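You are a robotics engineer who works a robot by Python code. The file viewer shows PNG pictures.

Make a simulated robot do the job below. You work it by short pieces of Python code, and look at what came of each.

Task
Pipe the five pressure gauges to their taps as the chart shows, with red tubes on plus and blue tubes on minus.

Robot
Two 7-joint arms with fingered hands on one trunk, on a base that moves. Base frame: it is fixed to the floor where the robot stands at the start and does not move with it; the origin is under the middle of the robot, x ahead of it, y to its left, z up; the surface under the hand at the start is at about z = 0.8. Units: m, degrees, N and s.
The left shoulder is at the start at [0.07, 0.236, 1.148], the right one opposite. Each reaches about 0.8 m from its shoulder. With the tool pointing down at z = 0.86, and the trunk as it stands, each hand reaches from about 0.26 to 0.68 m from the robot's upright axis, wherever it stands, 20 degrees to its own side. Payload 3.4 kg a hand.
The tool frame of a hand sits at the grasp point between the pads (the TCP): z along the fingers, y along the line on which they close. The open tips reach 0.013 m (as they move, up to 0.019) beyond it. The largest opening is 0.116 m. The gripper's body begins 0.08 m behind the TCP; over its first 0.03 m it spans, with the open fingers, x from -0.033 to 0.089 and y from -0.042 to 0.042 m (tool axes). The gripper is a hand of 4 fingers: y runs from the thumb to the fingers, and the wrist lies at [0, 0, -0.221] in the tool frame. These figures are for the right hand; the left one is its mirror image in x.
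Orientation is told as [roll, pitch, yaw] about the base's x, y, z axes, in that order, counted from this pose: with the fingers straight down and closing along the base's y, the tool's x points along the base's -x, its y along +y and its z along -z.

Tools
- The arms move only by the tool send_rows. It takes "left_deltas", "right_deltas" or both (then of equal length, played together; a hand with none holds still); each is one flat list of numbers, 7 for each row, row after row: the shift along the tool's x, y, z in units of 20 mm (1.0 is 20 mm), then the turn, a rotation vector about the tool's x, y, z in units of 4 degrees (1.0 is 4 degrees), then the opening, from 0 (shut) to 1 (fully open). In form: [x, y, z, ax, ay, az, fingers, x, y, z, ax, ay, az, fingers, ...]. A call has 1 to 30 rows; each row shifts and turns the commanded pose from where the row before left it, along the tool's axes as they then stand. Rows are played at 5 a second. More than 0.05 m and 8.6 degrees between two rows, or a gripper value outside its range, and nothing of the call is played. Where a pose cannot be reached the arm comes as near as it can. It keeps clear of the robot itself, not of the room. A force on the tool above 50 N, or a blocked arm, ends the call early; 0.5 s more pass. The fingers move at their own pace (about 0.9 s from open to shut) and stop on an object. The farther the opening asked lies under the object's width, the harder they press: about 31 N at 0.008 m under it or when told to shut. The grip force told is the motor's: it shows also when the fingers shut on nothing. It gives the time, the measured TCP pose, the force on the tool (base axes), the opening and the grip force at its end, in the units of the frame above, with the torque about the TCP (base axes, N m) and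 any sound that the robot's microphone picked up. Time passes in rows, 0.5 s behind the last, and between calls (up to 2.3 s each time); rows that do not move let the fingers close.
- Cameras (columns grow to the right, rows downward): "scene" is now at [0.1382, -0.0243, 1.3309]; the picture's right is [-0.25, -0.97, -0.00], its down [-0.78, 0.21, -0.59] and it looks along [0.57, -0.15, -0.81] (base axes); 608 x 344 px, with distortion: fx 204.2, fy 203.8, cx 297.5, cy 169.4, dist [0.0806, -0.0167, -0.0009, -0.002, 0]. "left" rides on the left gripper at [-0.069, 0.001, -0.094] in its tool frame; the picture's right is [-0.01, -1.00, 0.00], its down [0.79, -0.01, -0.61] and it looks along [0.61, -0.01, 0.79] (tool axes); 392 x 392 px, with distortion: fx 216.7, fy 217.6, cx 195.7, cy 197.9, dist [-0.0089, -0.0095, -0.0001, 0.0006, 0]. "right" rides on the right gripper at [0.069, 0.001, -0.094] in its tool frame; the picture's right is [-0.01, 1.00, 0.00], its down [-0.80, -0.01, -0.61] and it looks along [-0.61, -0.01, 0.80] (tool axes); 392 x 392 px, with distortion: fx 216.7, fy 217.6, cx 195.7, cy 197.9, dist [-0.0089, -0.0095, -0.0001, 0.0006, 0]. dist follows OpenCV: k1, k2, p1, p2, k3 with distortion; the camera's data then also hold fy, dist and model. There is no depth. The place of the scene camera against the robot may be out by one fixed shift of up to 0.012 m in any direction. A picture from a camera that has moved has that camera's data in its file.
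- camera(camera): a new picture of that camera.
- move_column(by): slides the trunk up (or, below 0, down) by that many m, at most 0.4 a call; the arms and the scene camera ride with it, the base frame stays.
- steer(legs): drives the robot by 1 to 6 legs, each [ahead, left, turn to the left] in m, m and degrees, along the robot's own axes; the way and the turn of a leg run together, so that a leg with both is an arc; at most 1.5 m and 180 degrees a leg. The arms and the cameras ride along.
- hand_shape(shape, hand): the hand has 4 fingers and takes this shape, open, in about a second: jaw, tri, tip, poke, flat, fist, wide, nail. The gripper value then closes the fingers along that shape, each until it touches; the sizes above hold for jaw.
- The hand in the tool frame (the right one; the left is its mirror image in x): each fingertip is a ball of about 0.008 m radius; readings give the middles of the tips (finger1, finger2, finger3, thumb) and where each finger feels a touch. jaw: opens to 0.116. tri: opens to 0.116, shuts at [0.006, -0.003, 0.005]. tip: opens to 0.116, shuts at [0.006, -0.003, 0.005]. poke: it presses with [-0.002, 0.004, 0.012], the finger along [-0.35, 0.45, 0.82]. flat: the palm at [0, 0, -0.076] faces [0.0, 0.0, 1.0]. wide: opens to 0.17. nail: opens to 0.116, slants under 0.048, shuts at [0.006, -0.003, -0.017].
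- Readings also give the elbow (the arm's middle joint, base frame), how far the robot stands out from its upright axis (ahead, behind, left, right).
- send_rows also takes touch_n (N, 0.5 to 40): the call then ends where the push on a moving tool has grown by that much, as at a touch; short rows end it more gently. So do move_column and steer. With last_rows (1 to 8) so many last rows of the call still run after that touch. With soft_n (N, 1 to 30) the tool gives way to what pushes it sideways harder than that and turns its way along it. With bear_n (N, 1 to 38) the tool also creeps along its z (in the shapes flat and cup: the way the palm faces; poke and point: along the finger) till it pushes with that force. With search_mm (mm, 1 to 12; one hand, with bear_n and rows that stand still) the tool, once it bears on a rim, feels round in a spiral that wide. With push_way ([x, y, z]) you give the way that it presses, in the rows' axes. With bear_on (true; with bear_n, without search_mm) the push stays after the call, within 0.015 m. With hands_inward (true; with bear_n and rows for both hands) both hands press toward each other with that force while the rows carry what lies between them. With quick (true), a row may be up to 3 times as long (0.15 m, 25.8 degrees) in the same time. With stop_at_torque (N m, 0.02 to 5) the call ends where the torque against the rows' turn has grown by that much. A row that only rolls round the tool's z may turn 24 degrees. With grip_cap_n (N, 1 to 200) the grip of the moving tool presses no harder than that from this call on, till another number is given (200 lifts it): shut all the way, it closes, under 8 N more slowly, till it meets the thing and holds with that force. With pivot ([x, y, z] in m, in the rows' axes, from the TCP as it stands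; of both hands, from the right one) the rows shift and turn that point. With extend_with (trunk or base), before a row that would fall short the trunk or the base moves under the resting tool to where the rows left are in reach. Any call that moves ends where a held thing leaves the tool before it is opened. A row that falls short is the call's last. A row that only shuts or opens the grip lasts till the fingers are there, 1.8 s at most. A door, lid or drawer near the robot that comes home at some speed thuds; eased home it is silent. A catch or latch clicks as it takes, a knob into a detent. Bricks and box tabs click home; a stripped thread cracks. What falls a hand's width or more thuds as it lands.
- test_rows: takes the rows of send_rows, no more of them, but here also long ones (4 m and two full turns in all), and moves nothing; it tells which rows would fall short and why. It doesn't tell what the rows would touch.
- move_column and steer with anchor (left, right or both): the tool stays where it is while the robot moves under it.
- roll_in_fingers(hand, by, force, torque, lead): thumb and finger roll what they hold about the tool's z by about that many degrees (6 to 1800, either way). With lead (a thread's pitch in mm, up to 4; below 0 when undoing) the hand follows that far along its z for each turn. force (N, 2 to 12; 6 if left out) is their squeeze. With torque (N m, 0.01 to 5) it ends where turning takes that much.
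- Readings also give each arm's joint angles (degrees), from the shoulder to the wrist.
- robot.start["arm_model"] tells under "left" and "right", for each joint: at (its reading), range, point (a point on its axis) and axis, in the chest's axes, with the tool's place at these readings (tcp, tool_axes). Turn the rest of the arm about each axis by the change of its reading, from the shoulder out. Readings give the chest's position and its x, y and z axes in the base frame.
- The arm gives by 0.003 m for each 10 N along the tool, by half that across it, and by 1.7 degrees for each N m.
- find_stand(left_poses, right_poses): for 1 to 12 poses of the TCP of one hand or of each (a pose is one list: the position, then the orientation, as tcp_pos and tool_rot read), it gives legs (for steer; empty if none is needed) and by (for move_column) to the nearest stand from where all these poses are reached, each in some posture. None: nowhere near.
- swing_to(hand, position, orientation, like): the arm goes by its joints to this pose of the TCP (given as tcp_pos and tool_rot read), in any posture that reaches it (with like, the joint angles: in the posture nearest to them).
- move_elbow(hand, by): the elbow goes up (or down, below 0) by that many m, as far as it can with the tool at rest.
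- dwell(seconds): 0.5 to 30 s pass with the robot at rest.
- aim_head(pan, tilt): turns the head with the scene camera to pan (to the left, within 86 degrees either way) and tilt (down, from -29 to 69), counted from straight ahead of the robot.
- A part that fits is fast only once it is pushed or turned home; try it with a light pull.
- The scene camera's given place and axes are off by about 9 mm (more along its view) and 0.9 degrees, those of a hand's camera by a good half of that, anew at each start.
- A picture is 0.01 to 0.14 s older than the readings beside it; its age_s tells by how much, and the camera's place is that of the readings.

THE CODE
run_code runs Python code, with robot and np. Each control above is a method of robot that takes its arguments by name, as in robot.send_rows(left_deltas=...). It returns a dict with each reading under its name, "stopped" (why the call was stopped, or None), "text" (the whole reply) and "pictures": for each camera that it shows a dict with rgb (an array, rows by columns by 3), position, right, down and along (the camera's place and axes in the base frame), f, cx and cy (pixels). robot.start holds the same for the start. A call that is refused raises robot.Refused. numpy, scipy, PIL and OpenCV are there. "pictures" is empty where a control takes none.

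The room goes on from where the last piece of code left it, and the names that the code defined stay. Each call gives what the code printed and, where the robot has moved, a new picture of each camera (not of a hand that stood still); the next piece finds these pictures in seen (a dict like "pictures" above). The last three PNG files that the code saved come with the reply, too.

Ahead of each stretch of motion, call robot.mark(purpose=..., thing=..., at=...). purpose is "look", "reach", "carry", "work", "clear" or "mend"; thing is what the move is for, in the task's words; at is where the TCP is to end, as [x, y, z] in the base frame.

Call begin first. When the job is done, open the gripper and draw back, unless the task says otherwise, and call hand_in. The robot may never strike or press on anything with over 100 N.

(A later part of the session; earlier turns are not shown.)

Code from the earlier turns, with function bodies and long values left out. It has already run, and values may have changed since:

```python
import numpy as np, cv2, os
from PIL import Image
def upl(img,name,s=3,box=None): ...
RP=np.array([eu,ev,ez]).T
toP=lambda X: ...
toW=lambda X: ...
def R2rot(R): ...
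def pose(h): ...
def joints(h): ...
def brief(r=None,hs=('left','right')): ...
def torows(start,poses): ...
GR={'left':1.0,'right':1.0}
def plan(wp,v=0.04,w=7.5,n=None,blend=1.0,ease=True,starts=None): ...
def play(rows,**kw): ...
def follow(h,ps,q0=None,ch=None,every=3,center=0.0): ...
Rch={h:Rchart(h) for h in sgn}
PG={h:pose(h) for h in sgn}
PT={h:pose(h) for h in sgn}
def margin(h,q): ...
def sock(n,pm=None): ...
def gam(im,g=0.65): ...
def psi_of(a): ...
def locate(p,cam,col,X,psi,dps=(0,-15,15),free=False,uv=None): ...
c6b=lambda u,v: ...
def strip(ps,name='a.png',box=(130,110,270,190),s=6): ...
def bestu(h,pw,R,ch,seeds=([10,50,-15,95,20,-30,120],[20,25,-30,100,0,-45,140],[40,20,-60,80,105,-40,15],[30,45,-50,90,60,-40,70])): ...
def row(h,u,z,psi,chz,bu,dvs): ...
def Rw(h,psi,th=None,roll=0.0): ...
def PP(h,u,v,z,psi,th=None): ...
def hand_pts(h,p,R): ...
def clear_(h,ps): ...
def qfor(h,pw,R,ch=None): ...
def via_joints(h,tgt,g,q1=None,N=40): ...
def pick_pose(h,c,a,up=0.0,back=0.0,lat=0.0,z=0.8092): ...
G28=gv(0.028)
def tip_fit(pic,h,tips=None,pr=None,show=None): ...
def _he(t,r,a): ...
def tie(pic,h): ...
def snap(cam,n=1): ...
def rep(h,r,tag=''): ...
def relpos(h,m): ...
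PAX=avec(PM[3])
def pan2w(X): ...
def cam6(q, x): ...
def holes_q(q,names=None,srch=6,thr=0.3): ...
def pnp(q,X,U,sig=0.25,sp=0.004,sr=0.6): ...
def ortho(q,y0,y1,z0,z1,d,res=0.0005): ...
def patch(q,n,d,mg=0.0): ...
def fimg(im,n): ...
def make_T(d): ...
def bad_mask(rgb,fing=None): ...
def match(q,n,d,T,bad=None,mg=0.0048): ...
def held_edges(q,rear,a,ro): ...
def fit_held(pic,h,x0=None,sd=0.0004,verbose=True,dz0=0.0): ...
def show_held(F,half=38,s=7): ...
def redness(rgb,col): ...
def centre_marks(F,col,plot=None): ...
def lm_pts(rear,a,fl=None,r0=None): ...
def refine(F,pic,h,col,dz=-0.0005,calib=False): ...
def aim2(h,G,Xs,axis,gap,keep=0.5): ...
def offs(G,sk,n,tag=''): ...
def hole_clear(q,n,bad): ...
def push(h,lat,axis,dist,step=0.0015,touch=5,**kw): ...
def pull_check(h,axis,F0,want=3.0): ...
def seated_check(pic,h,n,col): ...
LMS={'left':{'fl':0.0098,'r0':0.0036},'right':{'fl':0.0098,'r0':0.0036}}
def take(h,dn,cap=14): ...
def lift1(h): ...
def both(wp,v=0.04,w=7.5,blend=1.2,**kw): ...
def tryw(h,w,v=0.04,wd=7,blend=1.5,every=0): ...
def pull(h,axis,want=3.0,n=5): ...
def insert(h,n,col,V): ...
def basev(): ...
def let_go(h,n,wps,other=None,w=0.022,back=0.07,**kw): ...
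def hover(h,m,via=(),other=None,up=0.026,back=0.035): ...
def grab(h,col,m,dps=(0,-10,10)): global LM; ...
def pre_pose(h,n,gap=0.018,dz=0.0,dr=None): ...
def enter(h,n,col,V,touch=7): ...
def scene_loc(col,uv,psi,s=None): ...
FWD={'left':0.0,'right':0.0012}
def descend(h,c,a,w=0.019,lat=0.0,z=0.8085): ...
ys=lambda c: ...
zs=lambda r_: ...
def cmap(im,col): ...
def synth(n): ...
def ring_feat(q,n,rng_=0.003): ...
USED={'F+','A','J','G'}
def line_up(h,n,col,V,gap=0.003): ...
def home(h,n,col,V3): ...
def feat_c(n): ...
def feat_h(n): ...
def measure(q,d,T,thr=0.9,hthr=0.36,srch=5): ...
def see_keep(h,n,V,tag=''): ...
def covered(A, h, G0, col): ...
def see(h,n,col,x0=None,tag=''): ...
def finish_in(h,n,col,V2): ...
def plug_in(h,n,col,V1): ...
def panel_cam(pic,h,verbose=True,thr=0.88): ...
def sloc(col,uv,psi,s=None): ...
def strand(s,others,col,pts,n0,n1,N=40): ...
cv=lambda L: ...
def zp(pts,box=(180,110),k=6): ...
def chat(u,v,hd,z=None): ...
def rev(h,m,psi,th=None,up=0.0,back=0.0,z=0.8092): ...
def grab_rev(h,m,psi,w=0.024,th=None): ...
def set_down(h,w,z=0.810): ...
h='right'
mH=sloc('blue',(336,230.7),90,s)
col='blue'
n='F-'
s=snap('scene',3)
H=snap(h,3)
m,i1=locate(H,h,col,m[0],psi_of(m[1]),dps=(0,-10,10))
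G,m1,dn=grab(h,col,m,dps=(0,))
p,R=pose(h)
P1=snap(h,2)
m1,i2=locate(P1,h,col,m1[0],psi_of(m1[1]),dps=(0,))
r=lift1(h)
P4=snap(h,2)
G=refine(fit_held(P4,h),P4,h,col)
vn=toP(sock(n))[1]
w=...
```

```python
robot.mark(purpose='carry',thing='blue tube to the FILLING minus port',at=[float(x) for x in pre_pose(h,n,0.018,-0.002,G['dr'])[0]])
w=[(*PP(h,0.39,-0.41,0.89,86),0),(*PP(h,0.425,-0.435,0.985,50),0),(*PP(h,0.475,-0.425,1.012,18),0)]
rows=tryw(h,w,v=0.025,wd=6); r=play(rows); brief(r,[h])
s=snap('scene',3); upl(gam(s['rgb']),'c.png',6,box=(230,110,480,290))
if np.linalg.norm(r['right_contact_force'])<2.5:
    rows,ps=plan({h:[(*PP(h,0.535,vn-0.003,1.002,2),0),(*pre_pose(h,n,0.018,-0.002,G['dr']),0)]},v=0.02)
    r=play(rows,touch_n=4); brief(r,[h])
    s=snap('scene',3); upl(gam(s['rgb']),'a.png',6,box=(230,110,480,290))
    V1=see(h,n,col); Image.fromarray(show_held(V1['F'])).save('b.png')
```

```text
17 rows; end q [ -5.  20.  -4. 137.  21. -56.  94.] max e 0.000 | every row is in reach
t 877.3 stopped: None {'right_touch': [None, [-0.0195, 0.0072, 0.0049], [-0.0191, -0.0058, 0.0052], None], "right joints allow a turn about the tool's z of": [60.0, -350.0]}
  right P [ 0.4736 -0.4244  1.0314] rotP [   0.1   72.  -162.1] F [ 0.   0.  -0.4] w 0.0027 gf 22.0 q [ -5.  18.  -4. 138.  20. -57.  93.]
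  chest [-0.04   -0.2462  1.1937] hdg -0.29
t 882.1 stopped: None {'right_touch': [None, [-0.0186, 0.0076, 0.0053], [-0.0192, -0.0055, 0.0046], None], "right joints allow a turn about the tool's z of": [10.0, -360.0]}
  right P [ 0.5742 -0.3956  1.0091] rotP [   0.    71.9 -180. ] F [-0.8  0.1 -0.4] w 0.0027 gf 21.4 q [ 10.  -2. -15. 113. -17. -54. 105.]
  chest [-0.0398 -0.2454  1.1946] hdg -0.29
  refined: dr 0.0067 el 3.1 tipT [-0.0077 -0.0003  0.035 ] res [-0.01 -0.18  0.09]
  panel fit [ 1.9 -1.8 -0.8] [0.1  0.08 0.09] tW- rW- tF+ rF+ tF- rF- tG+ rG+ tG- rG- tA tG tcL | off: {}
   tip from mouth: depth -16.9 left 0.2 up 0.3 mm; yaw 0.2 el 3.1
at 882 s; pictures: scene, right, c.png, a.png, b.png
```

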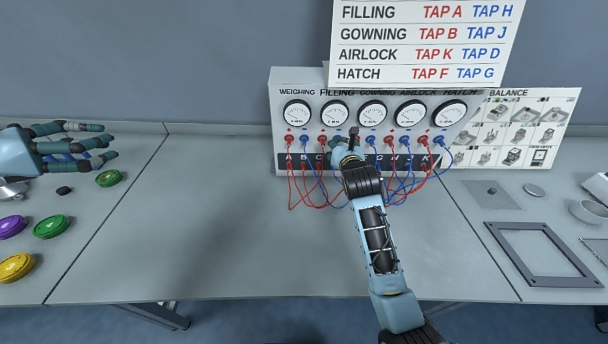

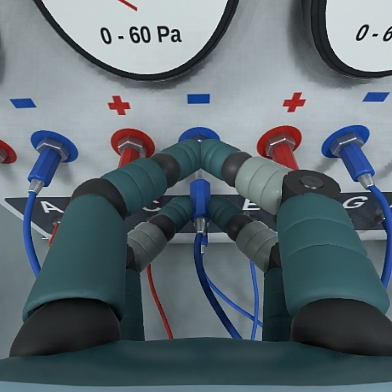

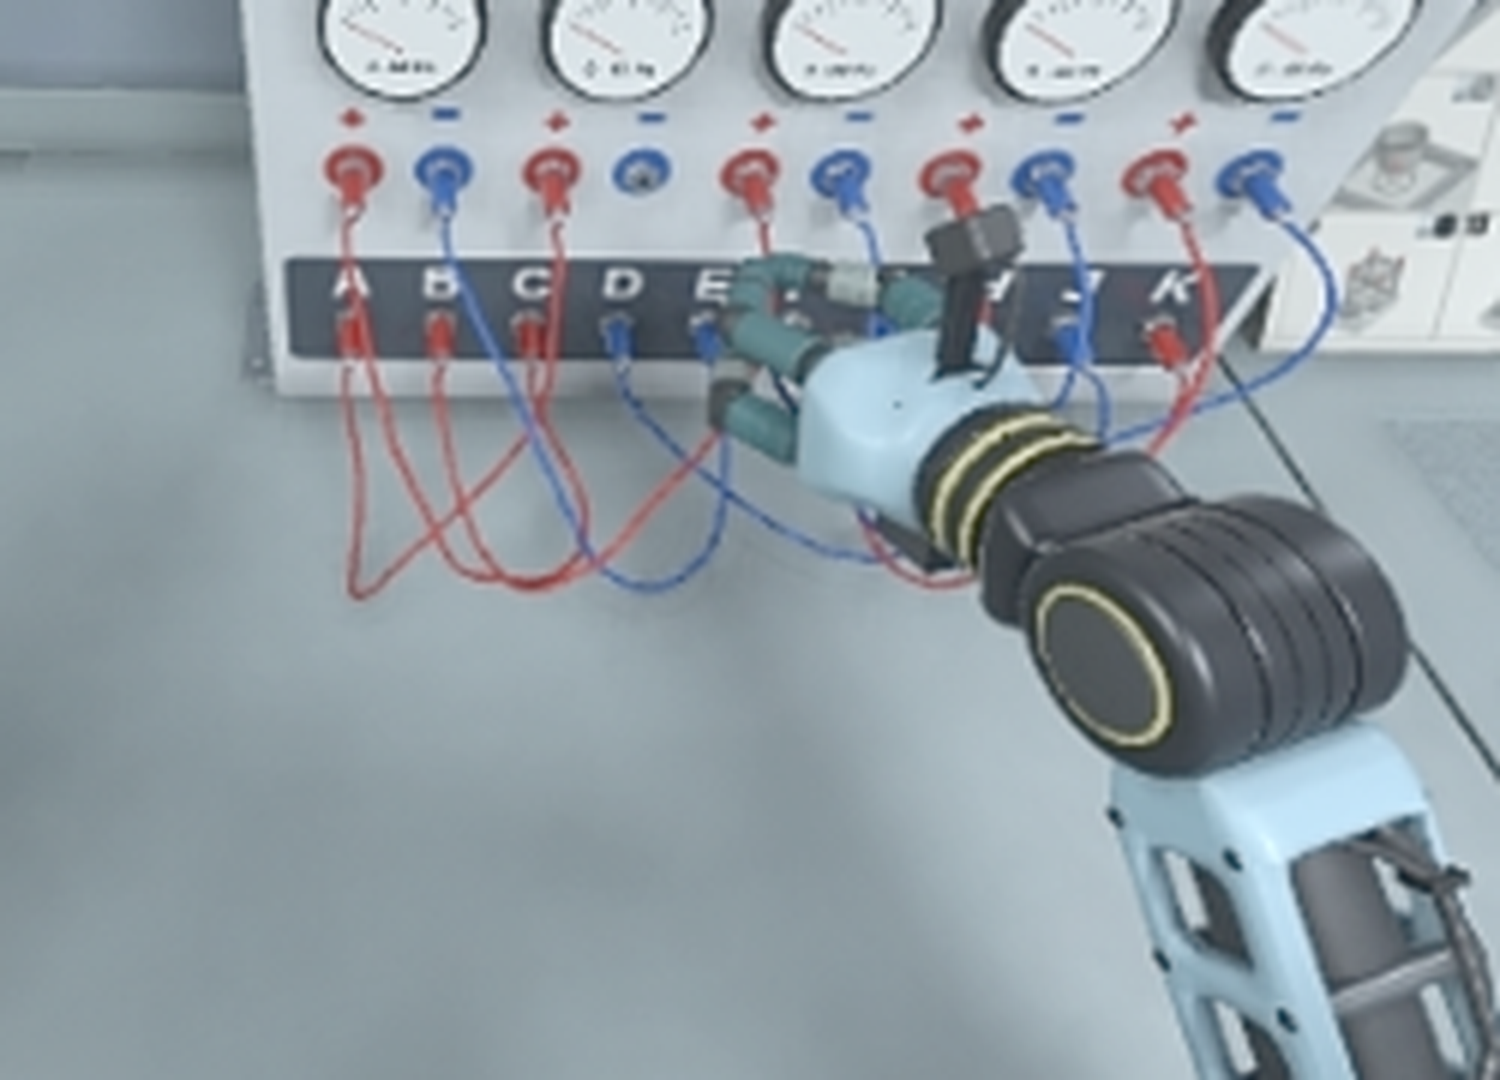

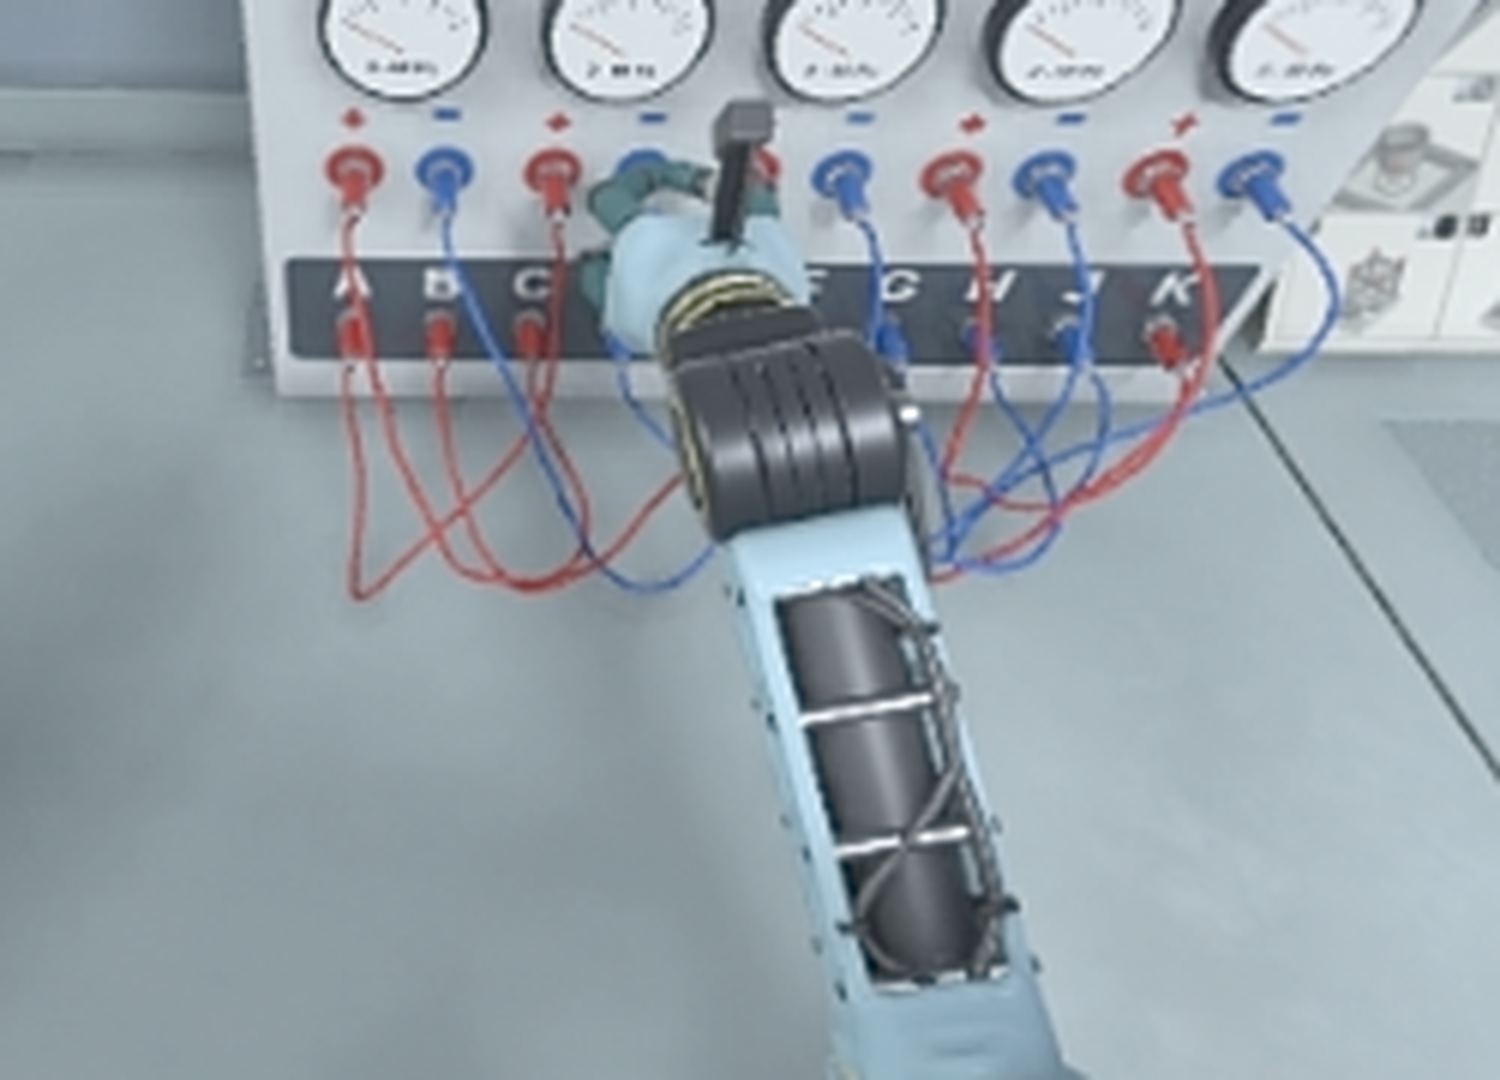

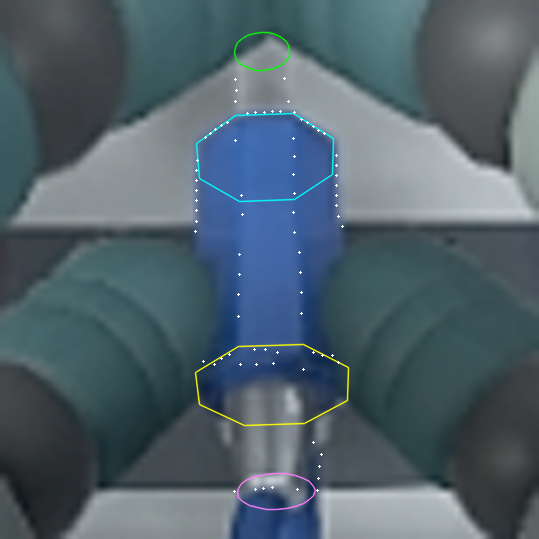

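```python
robot.mark(purpose='work',thing='blue tube plug into the FILLING minus port',at=[float(x) for x in pre_pose(h,n,-0.012,0,G['dr'])[0]])
ok,Vs=plug_in(h,n,col,V1)
print(sorted(USED))
for hh in ('left','right'): print(hh,'Rch',R2rot(RP.T@Rch[hh]).round(1),'PG',toP(PG[hh]) if np.ndim(PG[hh])==1 else PG[hh],'PT',toP(PT[hh]) if np.ndim(PT[hh])==1 else PT[hh]); print((RP.T@Rch[hh]).round(3))
```

```text
refined: dr 0.0067 el 0.7 tipT [-0.008  -0.0001  0.0351] res [-0.   -0.06  0.03]
  panel fit [ 1.5 -1.1  0.3] [0.11 0.21 0.02] tW- rW- tF+ rF+ tF- tG+ rG+ rG- tA tG | off: {}
  lined tip from mouth: depth -3.6 left -0.4 up -0.3 mm; yaw -0.7 el 0.7
  push: moved [9.5 0.8 2.3] F [-2.3  0.5  0.7] gf 21.9 None None
  refined: dr 0.0070 el -0.8 tipT [-0.0088 -0.0001  0.035 ] res [ 0.01 -0.13  0.04]
  panel fit [ 2.2 -1.7 -0.8] [0.13 0.06 0.09] rW- tF+ rF+ tF- tG+ rG+ rG- tA | off: {}
  entered tip from mouth: depth 6.4 left 0.1 up 0.4 mm; yaw -0.5 el -0.8
  push: moved [ 9.4 -1.4 -0.3] F [-15.1   0.5  -2.6] gf 22.1 None snap
  refined: dr 0.0073 el 4.9 tipT [-0.0057 -0.0005  0.0335] res [-0.04  0.14 -0.01]
  panel fit [ 1.  -0.2 -0.8] [ 0.07  0.08 -0.09] rW- tF+ rF+ tG+ rG+ rG- tA | off: {}
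  pushed tip from mouth: depth 14.0 left 0.1 up 3.3 mm; yaw 0.5 el 4.9
  pull: moved [-2.8  1.2 -1.2] F [6.9 0.3 0.1] None None
  refined: dr 0.0064 el 0.7 tipT [-0.0079 -0.0004  0.0354] res [-0.01  0.23 -0.08]
  panel fit [ 1.7 -1.5 -0.6] [0.13 0.07 0.02] rW- tF+ rF+ tF- tG+ rG+ rG- tA | off: {}
  pulled tip from mouth: depth 13.2 left 0.2 up -0.1 mm; yaw 0.1 el 0.7
  SEATED
['A', 'A+', 'A-', 'B', 'C', 'D', 'E', 'F', 'F+', 'F-', 'G', 'G+', 'G-', 'H', 'H+', 'H-', 'J', 'K', 'W+', 'W-']
Traceback (most recent call last):
  File "code252", line 4, in <module>
    for hh in ('left','right'): print(hh,'Rch',R2rot(RP.T@Rch[hh]).round(1),'PG',toP(PG[hh]) if np.ndim(PG[hh])==1 else PG[hh],'PT',toP(PT[hh]) if np.ndim(PT[hh])==1 else PT[hh]); print((RP.T@Rch[hh]).round(3))
                                                                                                ~~~~~~~^^^^^^^^
ValueError: setting an array element with a sequence. The requested array has an inhomogeneous shape after 2 dimensions. The detected shape was (2, 3) + inhomogeneous part.
at 890 s; pictures: scene, right, a.png
```

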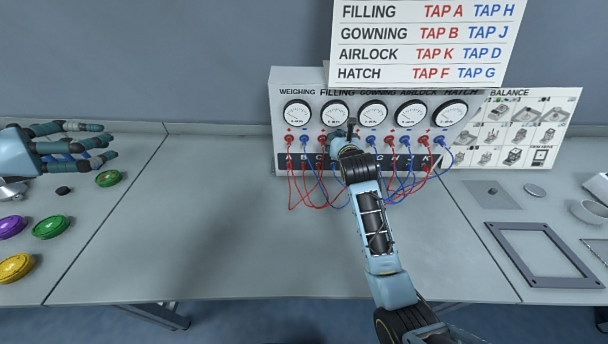

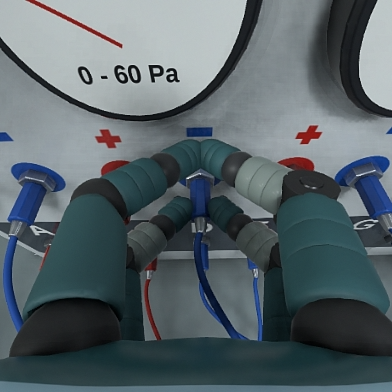

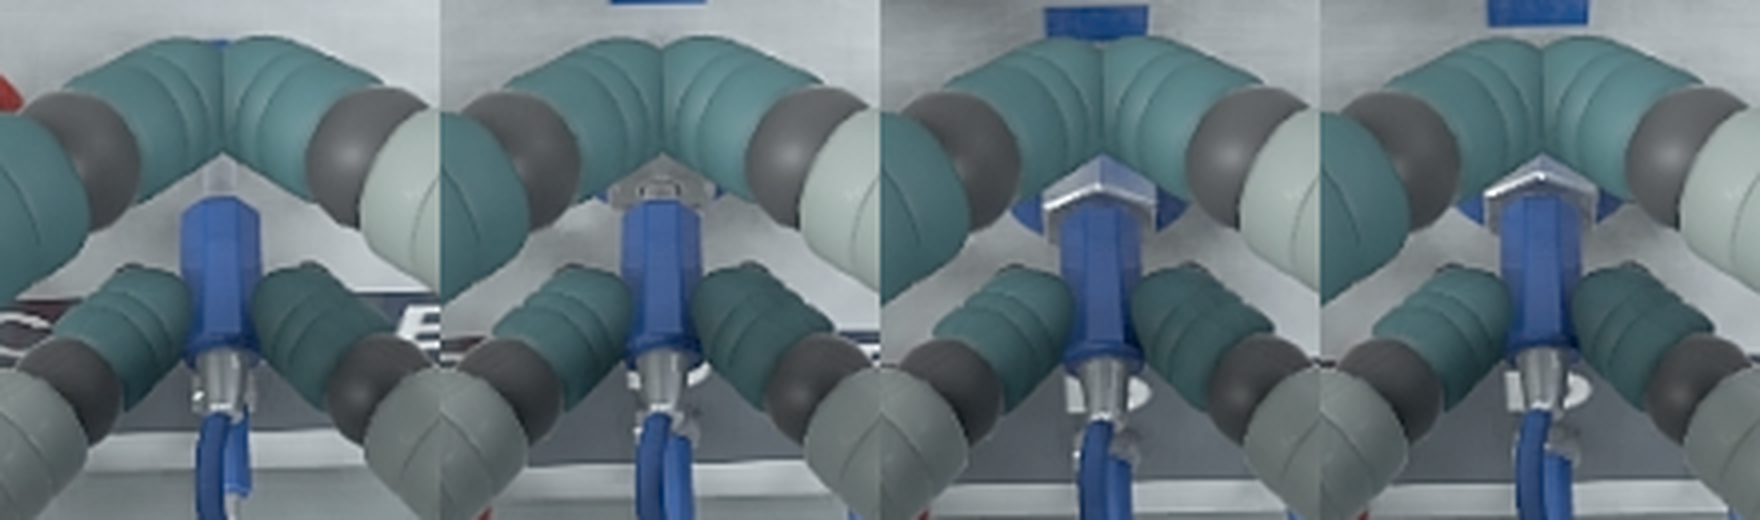

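```python
for hh in ('left','right'):
    print(hh,'PG',toP(PG[hh][0]),'PT',toP(PT[hh][0])); print('Rch cols x,y,z in P'); print((RP.T@Rch[hh]).round(3)); print((RP.T@PG[hh][1]).round(3)); print((RP.T@PT[hh][1]).round(3))
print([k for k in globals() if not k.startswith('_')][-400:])
upl(robot.start['pictures']['scene']['rgb'],'a.png',3)
print({k:(np.round(v,3) if k!='rgb' else 0) for k,v in robot.start['pictures']['scene'].items() if k in('position','along','right','down')})
```

```text
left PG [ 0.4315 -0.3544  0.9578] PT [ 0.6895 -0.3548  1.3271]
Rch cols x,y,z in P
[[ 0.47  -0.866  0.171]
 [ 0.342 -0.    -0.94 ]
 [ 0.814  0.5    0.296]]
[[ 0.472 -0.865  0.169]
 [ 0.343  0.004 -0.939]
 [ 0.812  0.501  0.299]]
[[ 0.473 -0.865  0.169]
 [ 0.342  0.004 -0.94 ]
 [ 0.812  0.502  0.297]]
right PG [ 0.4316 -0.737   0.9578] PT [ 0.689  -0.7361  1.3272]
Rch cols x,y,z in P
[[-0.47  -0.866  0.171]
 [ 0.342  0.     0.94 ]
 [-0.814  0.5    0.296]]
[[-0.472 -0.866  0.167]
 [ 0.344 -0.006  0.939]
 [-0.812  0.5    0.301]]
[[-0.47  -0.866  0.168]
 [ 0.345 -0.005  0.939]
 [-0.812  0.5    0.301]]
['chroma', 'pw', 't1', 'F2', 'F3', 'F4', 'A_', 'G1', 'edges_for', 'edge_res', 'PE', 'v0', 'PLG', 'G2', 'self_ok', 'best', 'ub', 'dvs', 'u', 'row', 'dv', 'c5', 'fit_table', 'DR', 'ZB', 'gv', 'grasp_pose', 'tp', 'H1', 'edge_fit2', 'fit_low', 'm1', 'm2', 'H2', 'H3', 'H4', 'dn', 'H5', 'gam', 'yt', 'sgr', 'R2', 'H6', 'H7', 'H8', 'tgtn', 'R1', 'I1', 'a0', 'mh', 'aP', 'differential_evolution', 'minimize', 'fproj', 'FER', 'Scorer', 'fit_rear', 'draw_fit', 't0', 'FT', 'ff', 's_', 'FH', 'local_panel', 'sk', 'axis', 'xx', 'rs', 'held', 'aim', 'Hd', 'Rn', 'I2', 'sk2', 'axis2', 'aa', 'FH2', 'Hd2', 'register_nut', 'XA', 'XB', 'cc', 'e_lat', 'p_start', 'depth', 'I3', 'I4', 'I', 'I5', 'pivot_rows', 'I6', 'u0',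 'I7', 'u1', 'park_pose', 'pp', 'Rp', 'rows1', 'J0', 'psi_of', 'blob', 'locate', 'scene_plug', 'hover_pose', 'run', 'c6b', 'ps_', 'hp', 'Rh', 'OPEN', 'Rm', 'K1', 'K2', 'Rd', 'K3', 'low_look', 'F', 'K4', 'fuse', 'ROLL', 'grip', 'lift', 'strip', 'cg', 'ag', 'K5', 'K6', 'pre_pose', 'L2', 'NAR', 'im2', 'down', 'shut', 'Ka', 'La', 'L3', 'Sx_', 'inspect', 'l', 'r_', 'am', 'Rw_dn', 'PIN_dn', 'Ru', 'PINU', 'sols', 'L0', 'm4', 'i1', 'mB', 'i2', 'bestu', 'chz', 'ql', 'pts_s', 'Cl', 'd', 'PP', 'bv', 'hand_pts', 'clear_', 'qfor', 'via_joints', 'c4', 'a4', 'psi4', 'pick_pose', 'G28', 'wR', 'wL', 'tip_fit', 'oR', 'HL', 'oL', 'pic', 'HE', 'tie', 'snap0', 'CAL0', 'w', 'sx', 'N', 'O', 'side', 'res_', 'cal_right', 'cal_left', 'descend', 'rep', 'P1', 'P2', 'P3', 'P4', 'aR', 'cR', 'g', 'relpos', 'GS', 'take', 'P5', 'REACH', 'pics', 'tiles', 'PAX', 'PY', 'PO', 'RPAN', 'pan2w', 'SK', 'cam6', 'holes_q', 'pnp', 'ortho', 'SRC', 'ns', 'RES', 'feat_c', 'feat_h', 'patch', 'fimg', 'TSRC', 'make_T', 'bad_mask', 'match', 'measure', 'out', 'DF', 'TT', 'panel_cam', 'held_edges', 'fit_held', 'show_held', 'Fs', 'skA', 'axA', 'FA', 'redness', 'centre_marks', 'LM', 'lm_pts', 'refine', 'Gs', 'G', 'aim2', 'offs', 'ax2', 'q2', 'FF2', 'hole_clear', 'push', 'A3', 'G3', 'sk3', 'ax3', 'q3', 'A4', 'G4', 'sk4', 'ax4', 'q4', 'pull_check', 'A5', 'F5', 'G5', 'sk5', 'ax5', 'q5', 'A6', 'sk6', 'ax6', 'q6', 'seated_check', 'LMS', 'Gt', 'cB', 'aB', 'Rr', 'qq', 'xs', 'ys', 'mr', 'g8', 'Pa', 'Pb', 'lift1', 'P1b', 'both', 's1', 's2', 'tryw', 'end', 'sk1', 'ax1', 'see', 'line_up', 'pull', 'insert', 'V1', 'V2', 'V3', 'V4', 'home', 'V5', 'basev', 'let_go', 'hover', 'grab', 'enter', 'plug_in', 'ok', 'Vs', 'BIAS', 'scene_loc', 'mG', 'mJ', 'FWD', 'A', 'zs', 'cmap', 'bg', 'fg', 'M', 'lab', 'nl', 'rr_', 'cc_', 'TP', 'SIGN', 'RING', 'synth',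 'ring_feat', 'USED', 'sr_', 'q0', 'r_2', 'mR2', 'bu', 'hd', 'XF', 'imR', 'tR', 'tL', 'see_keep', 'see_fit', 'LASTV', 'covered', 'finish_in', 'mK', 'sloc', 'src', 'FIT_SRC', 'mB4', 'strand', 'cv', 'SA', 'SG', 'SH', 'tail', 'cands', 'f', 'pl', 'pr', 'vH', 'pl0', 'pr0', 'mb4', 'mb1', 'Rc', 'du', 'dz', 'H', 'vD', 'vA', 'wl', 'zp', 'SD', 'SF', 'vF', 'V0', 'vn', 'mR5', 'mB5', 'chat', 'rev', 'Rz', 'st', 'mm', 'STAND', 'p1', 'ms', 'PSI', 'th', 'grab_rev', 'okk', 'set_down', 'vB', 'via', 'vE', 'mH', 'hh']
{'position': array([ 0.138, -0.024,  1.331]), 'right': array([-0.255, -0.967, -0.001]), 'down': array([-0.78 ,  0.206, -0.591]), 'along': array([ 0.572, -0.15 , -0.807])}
at 890 s; pictures: a.png
```

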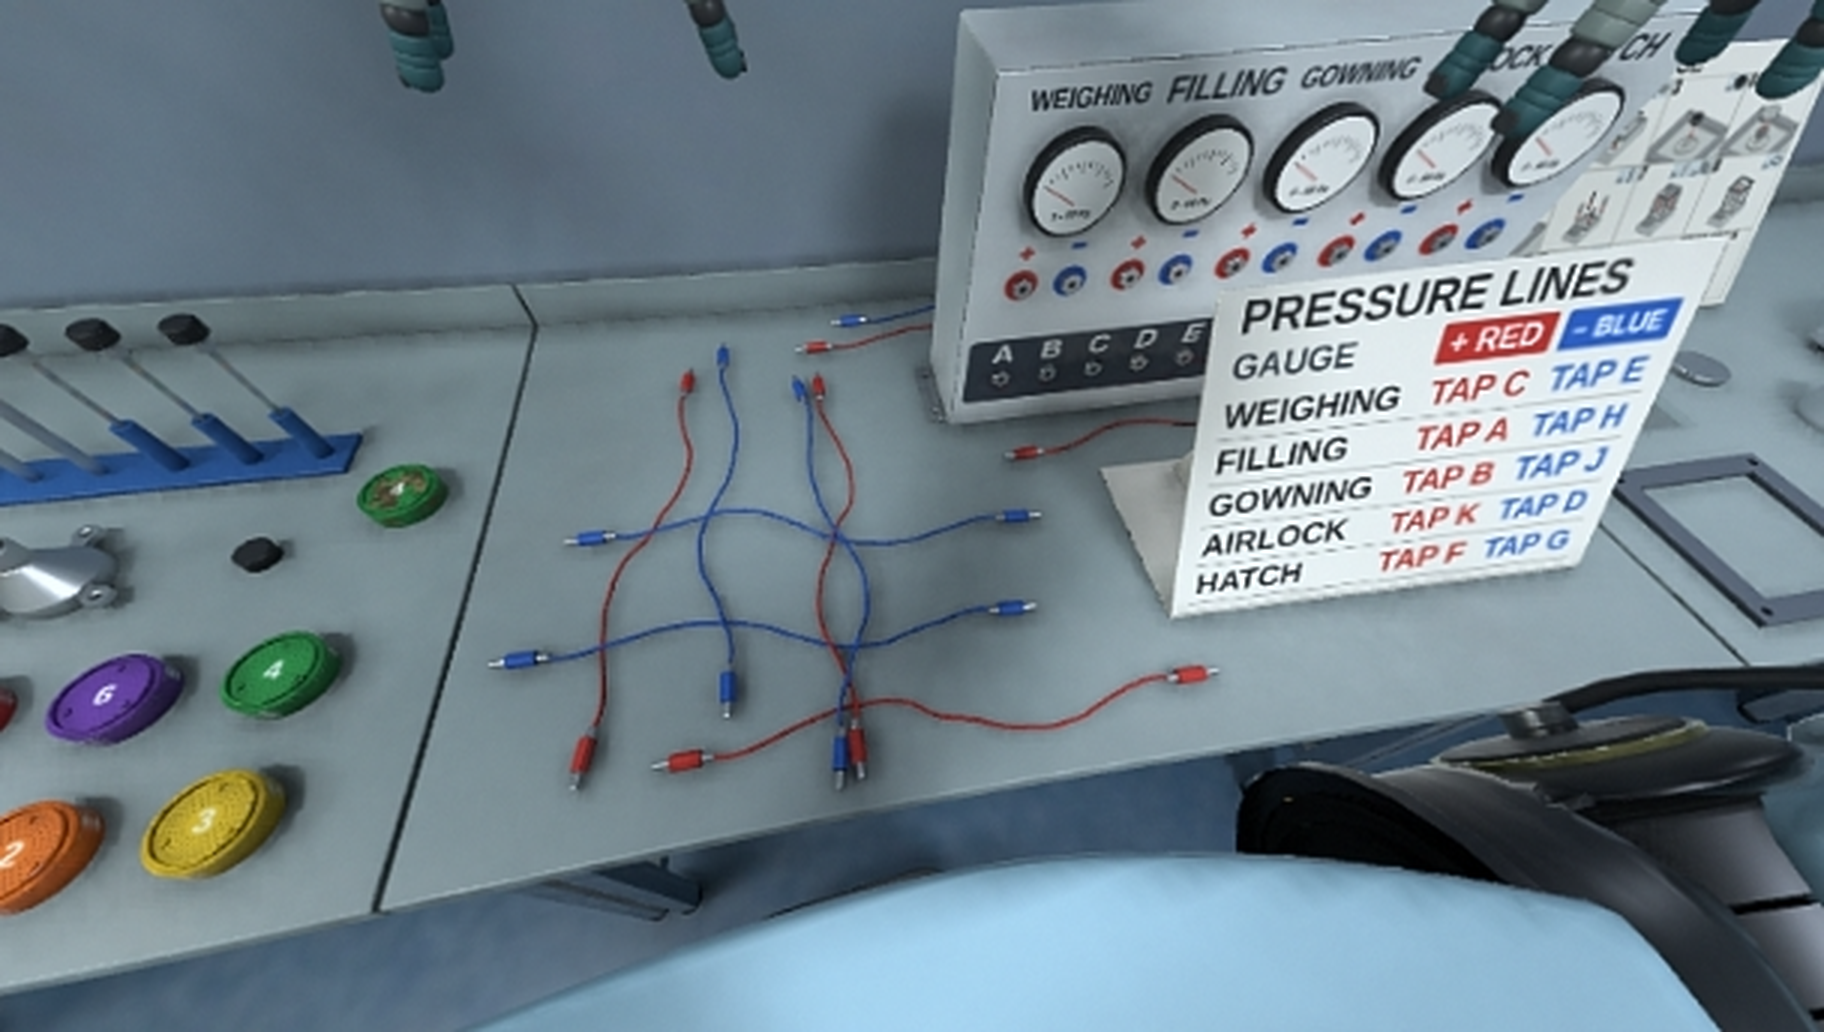

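```python
NB=np.array([-0.866,0,0.5]); UB=np.array([0.5,0,0.866])
def Rstand(h,beta):
    sg=1 if h=='left' else -1; b=np.radians(beta)
    z=np.cos(b)*np.array([0,-sg,0.])+np.sin(b)*UB; y=-NB; x=np.cross(y,z)
    return RP@np.array([x,y,z]).T
for hh in('left','right'): print(hh,(RP.T@Rstand(hh,20)).round(2).tolist(), (RP.T@Rw(hh,-80 if hh=='left' else 80)).round(2).tolist())
DT=toP(PT['left'][0]-PG['left'][0]); print(DT)
for beta in (0,10,20,30):
  for cz in (1.19,1.3):
    hh='left'; Rg=Rstand(hh,beta); pt=PT[hh][0]; pg=PG[hh][0]
    ch,Rz=chat(0.06,-0.545,0,cz); ch2,_=chat(-0.03,-0.545,0,cz)
    st=(*PP(hh,0.52,-0.2,1.11+cz-1.19,-42),0.3); q0=joints('left')
    w=[(pt-Rg[:,2]*0.08,Rg,0.3),(pt,Rg,0.3),(pt+toW([0,0,0.015]),Rg,0.3),(pt+toW([-0.26,0,0.015]),Rg,0.3)]
    rows,ps=plan({hh:w},starts={hh:st}); o=follow(hh,ps[hh],q0=q0,ch=ch,every=0,center=0.05)
    i=int(np.argmin([np.linalg.norm(x[0]-pt) for x in ps[hh]]))
    st2=(pt+toW([-0.35,0,0.015]),Rg,0.3)
    rows,ps2=plan({hh:[(pg+toW([-0.092,0,0.002]),Rg,0.3),(pg+toW([-0.025,0,0]),Rg,0.3)]},starts={hh:st2}); o2=follow(hh,ps2[hh],q0=o[-1][0],ch=ch2,every=0,center=0.05)
    print(beta,cz,'top',o[i][0].round(0),'back',o[-1][0].round(0),'end',o2[-1][0].round(0),'e %.3f %.3f'%(max(x[1] for x in o),max(x[1] for x in o2)),'min margin %.0f'%min(margin(hh,x[0]) for x in o+o2))
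```

```text
left [[-0.47, 0.87, 0.17], [-0.34, 0.0, -0.94], [-0.81, -0.5, 0.3]] [[-0.05, 0.98, 0.17], [0.3, 0.17, -0.94], [-0.95, 0.0, -0.31]]
right [[0.47, 0.87, 0.17], [-0.34, 0.0, 0.94], [0.81, -0.5, 0.3]] [[0.05, 0.98, 0.17], [0.3, -0.17, 0.94], [0.95, 0.0, -0.31]]
[ 0.258  -0.0003  0.3693]
0 1.19 top [  91.   20.   -3.   25.  101. -106.   57.] back [ 47.  40.  10. 109. 131. -85.  98.] end [  9.  33.  -1.  83. 122. -92.  33.] e 0.042 0.000 min margin 5
0 1.3 top [  79.   20.   -3.   25.  101. -107.   46.] back [ 21.  39.  17. 117. 132. -86.  82.] end [ 15.  27.  -8.  58. 117. -98.  13.] e 0.027 0.000 min margin 7
10 1.19 top [  99.   17.    7.    5.   92. -101.   46.] back [ 113.   23.  -64.    5.  161. -112.   56.] end [  52.   20.  -60.    5.  161. -112.   -2.] e 0.192 0.226 min margin 3
10 1.3 top [  87.   18.   10.    5.   90. -104.   35.] back [  93.   22.  -62.    5.  161. -112.   37.] end [  41.   20.  -45.    5.  146. -112.  -12.] e 0.223 0.226 min margin 3
20 1.19 top [ 72.  17.   7.  47. 107. -88.  62.] back [ 30.  30.  22. 124. 123. -70. 100.] end [  2.  19.   9.  82. 126. -91.  29.] e 0.000 0.000 min margin 17
20 1.3 top [ 59.  16.   8.  49. 110. -91.  52.] back [  7.  23.  26. 127. 127. -75.  81.] end [  12.   17.    5.   49.  120. -103.    8.] e 0.000 0.000 min margin 12
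30 1.19 top [ 62.  13.  10.  61. 109. -78.  66.] back [ 22.  24.  25. 131. 119. -62. 100.] end [ -0.  13.  12.  81. 129. -91.  27.] e 0.000 0.000 min margin 12
30 1.3 top [ 50.  12.  13.  61. 112. -82.  54.] back [  1.  16.  27. 131. 126. -69.  78.] end [  13.   12.   11.   43.  121. -105.    6.] e 0.000 0.000 min margin 10
at 890 s; pictures: none, as the robot has not moved
```

```python
BETA=22; RS={hh:Rstand(hh,BETA) for hh in('left','right')}
ch,Rz=chat(0.06,-0.545,0,1.19)
PK={'left':PP('left',0.42,-0.545+0.33,1.13,-50),'right':PP('right',0.42,-0.545-0.33,1.13,50)}
for hh in('left','right'):
    Rg=RS[hh]; pt=PT[hh][0]; st=(PK[hh][0]+toW([0.10,0,0]),PK[hh][1],0.3)
    w=[(pt-Rg[:,2]*0.10+toW([-0.08,0,-0.01]),Rg,0.3),(pt-Rg[:,2]*0.07,Rg,0.3),(pt,Rg,0.3)]
    rows,ps=plan({hh:w},starts={hh:st}); o=follow(hh,ps[hh],q0=joints('left') if hh=='left' else [-8,38,35,125,95,-72,54],ch=ch,every=3,center=0.05); print()
bv=basev()
r=let_go('right','F-',[(*PP('right',0.485,-0.42,1.06,15),G28),(*PP('right',0.42,bv-0.33,1.13,50),G28)],other={'left':[(*PP('left',0.42,bv+0.33,1.13,-50),G28)]},back=0.075); brief(r)
s=snap('scene',6); upl(gam(s['rgb']),'a.png',7,box=(255,110,465,240))
```

```text
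0 [ 0.524 -0.218  1.155] [ -3.  55.  35. 112. 114. -72.  51.] e 0.000 0.0 wr [ 0.39 -0.05  1.22] el [ 0.14 -0.07  1.05]
    3 [ 0.548 -0.234  1.202] [ 21.  49.  20.  98. 120. -81.  58.] e 0.000 0.0 wr [ 0.45 -0.04  1.22] el [ 0.21 -0.09  1.04]
    6 [ 0.575 -0.252  1.254] [ 40.  37.  14.  83. 123. -87.  67.] e 0.000 0.0 wr [ 0.51 -0.04  1.22] el [ 0.29 -0.14  1.04]
    9 [ 0.633 -0.276  1.294] [ 57.  25.  11.  63. 118. -90.  68.] e 0.000 0.0 wr [ 0.59 -0.07  1.22] el [ 0.35 -0.19  1.08]
    12 [ 0.687 -0.343  1.323] [ 70.  16.   8.  49. 108. -87.  62.] e 0.000 0.0 wr [ 0.65 -0.14  1.25] el [ 0.38 -0.23  1.13]
    13 [ 0.689 -0.355  1.327] [ 70.  15.   8.  50. 107. -86.  63.] e 0.000 0.0 wr [ 0.65 -0.15  1.26] el [ 0.38 -0.23  1.13]

    0 [ 0.524 -0.872  1.155] [  4.  49.  34. 112. 108. -79.  53.] e 0.000 0.0 wr [ 0.39 -1.04  1.22] el [ 0.16 -1.    1.03]
    3 [ 0.548 -0.856  1.203] [ 22.  48.  21.  97. 119. -82.  58.] e 0.000 0.0 wr [ 0.45 -1.05  1.22] el [ 0.22 -0.99  1.04]
    6 [ 0.574 -0.839  1.254] [ 39.  37.  15.  83. 122. -88.  67.] e 0.000 0.0 wr [ 0.51 -1.05  1.22] el [ 0.29 -0.95  1.04]
    9 [ 0.632 -0.815  1.294] [ 57.  26.  12.  63. 118. -91.  67.] e 0.000 0.0 wr [ 0.59 -1.02  1.22] el [ 0.35 -0.9   1.08]
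    12 [ 0.686 -0.748  1.323] [ 70.  16.   9.  49. 108. -88.  62.] e 0.000 0.0 wr [ 0.65 -0.95  1.25] el [ 0.38 -0.86  1.13]
    13 [ 0.689 -0.736  1.327] [ 70.  15.   8.  49. 107. -86.  63.] e 0.000 0.0 wr [ 0.65 -0.94  1.26] el [ 0.38 -0.85  1.13]

t 894.5 stopped: None {"left joints allow a turn about the tool's z of": [220.0, -130.0], "right joints allow a turn about the tool's z of": [120.0, -220.0]}
  left P [0.4197 0.0807 1.1487] rotP [ -0.2 -71.9 -49.9] F [-0.8  0.5  0.2] w 0.0277 gf 0.1 q [-11.  57.  40. 115. 115. -69.  49.]
  right P [ 0.4197 -0.5748  1.1504] rotP [  -0.6   71.9 -130.9] F [-0.1  0.2 -0.7] w 0.0276 gf 0.0 q [ 14.  34.  36. 115.  94. -94.  56.]
  chest [-0.0403 -0.2479  1.1945] hdg -0.29
at 894 s; pictures: scene, right, left, a.png
```

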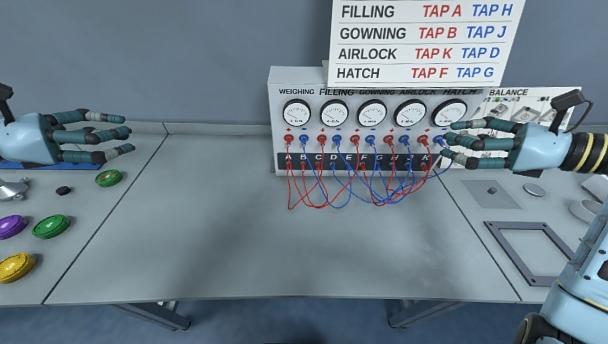

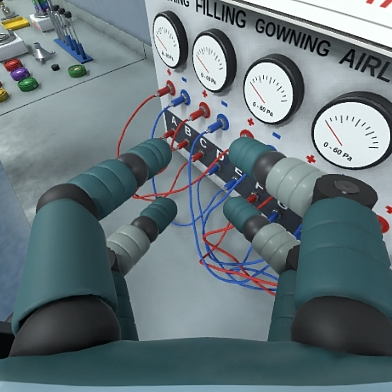

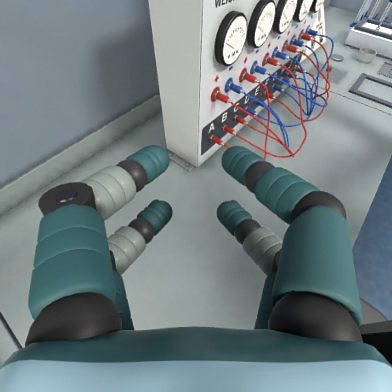

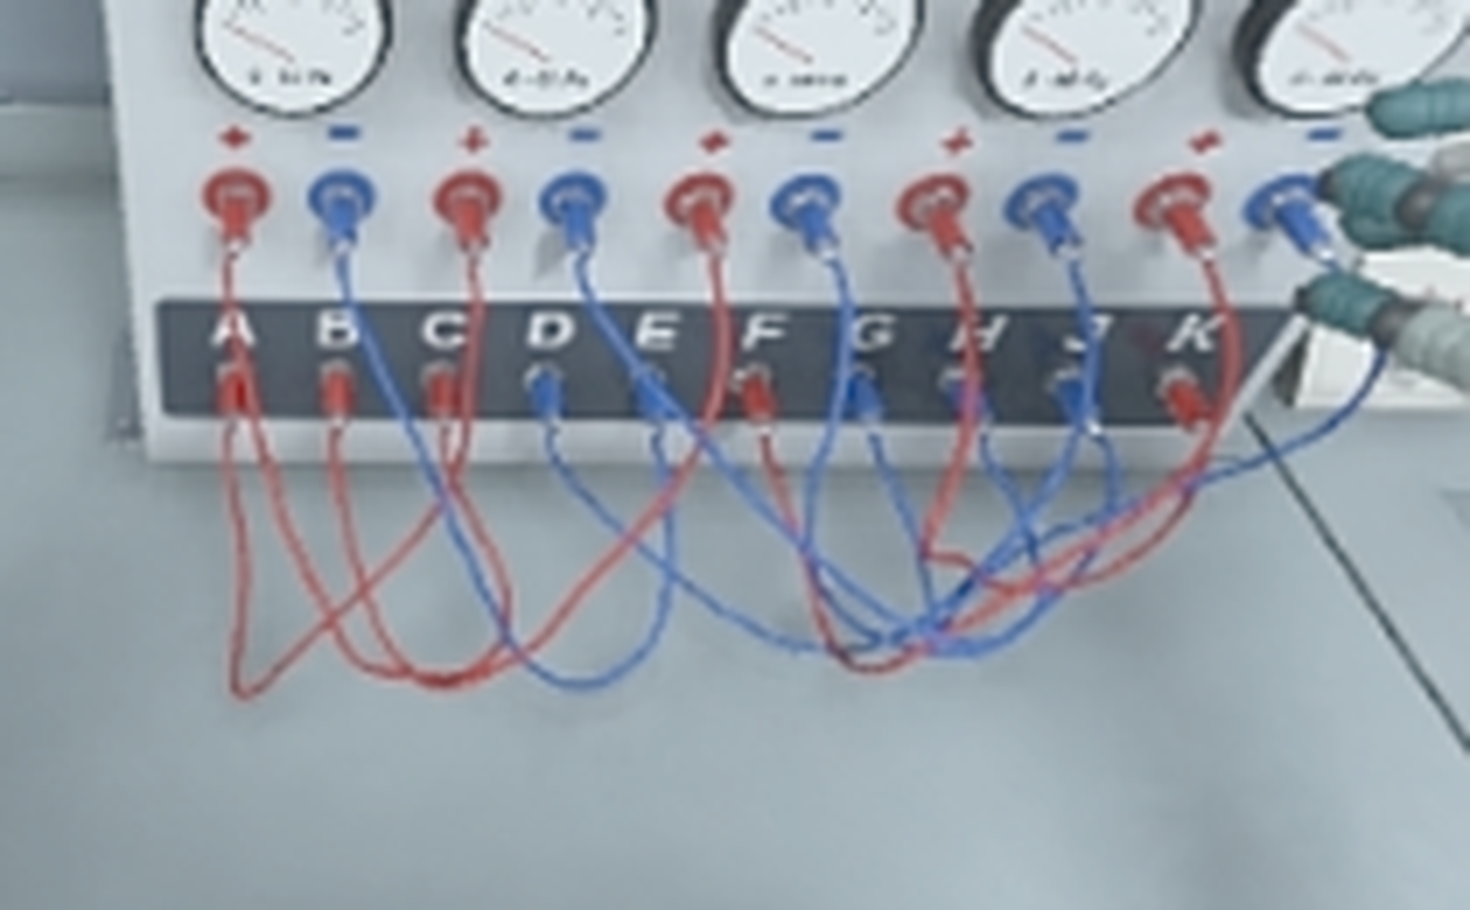

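```python
pl=snap('left',10); pr=snap('right',10)
upl(gam(pl['rgb']),'a.png',10,box=(195,15,345,165)); upl(gam(pr['rgb']),'b.png',7,box=(140,70,392,270))
```

```text
at 894 s; pictures: a.png, b.png
```

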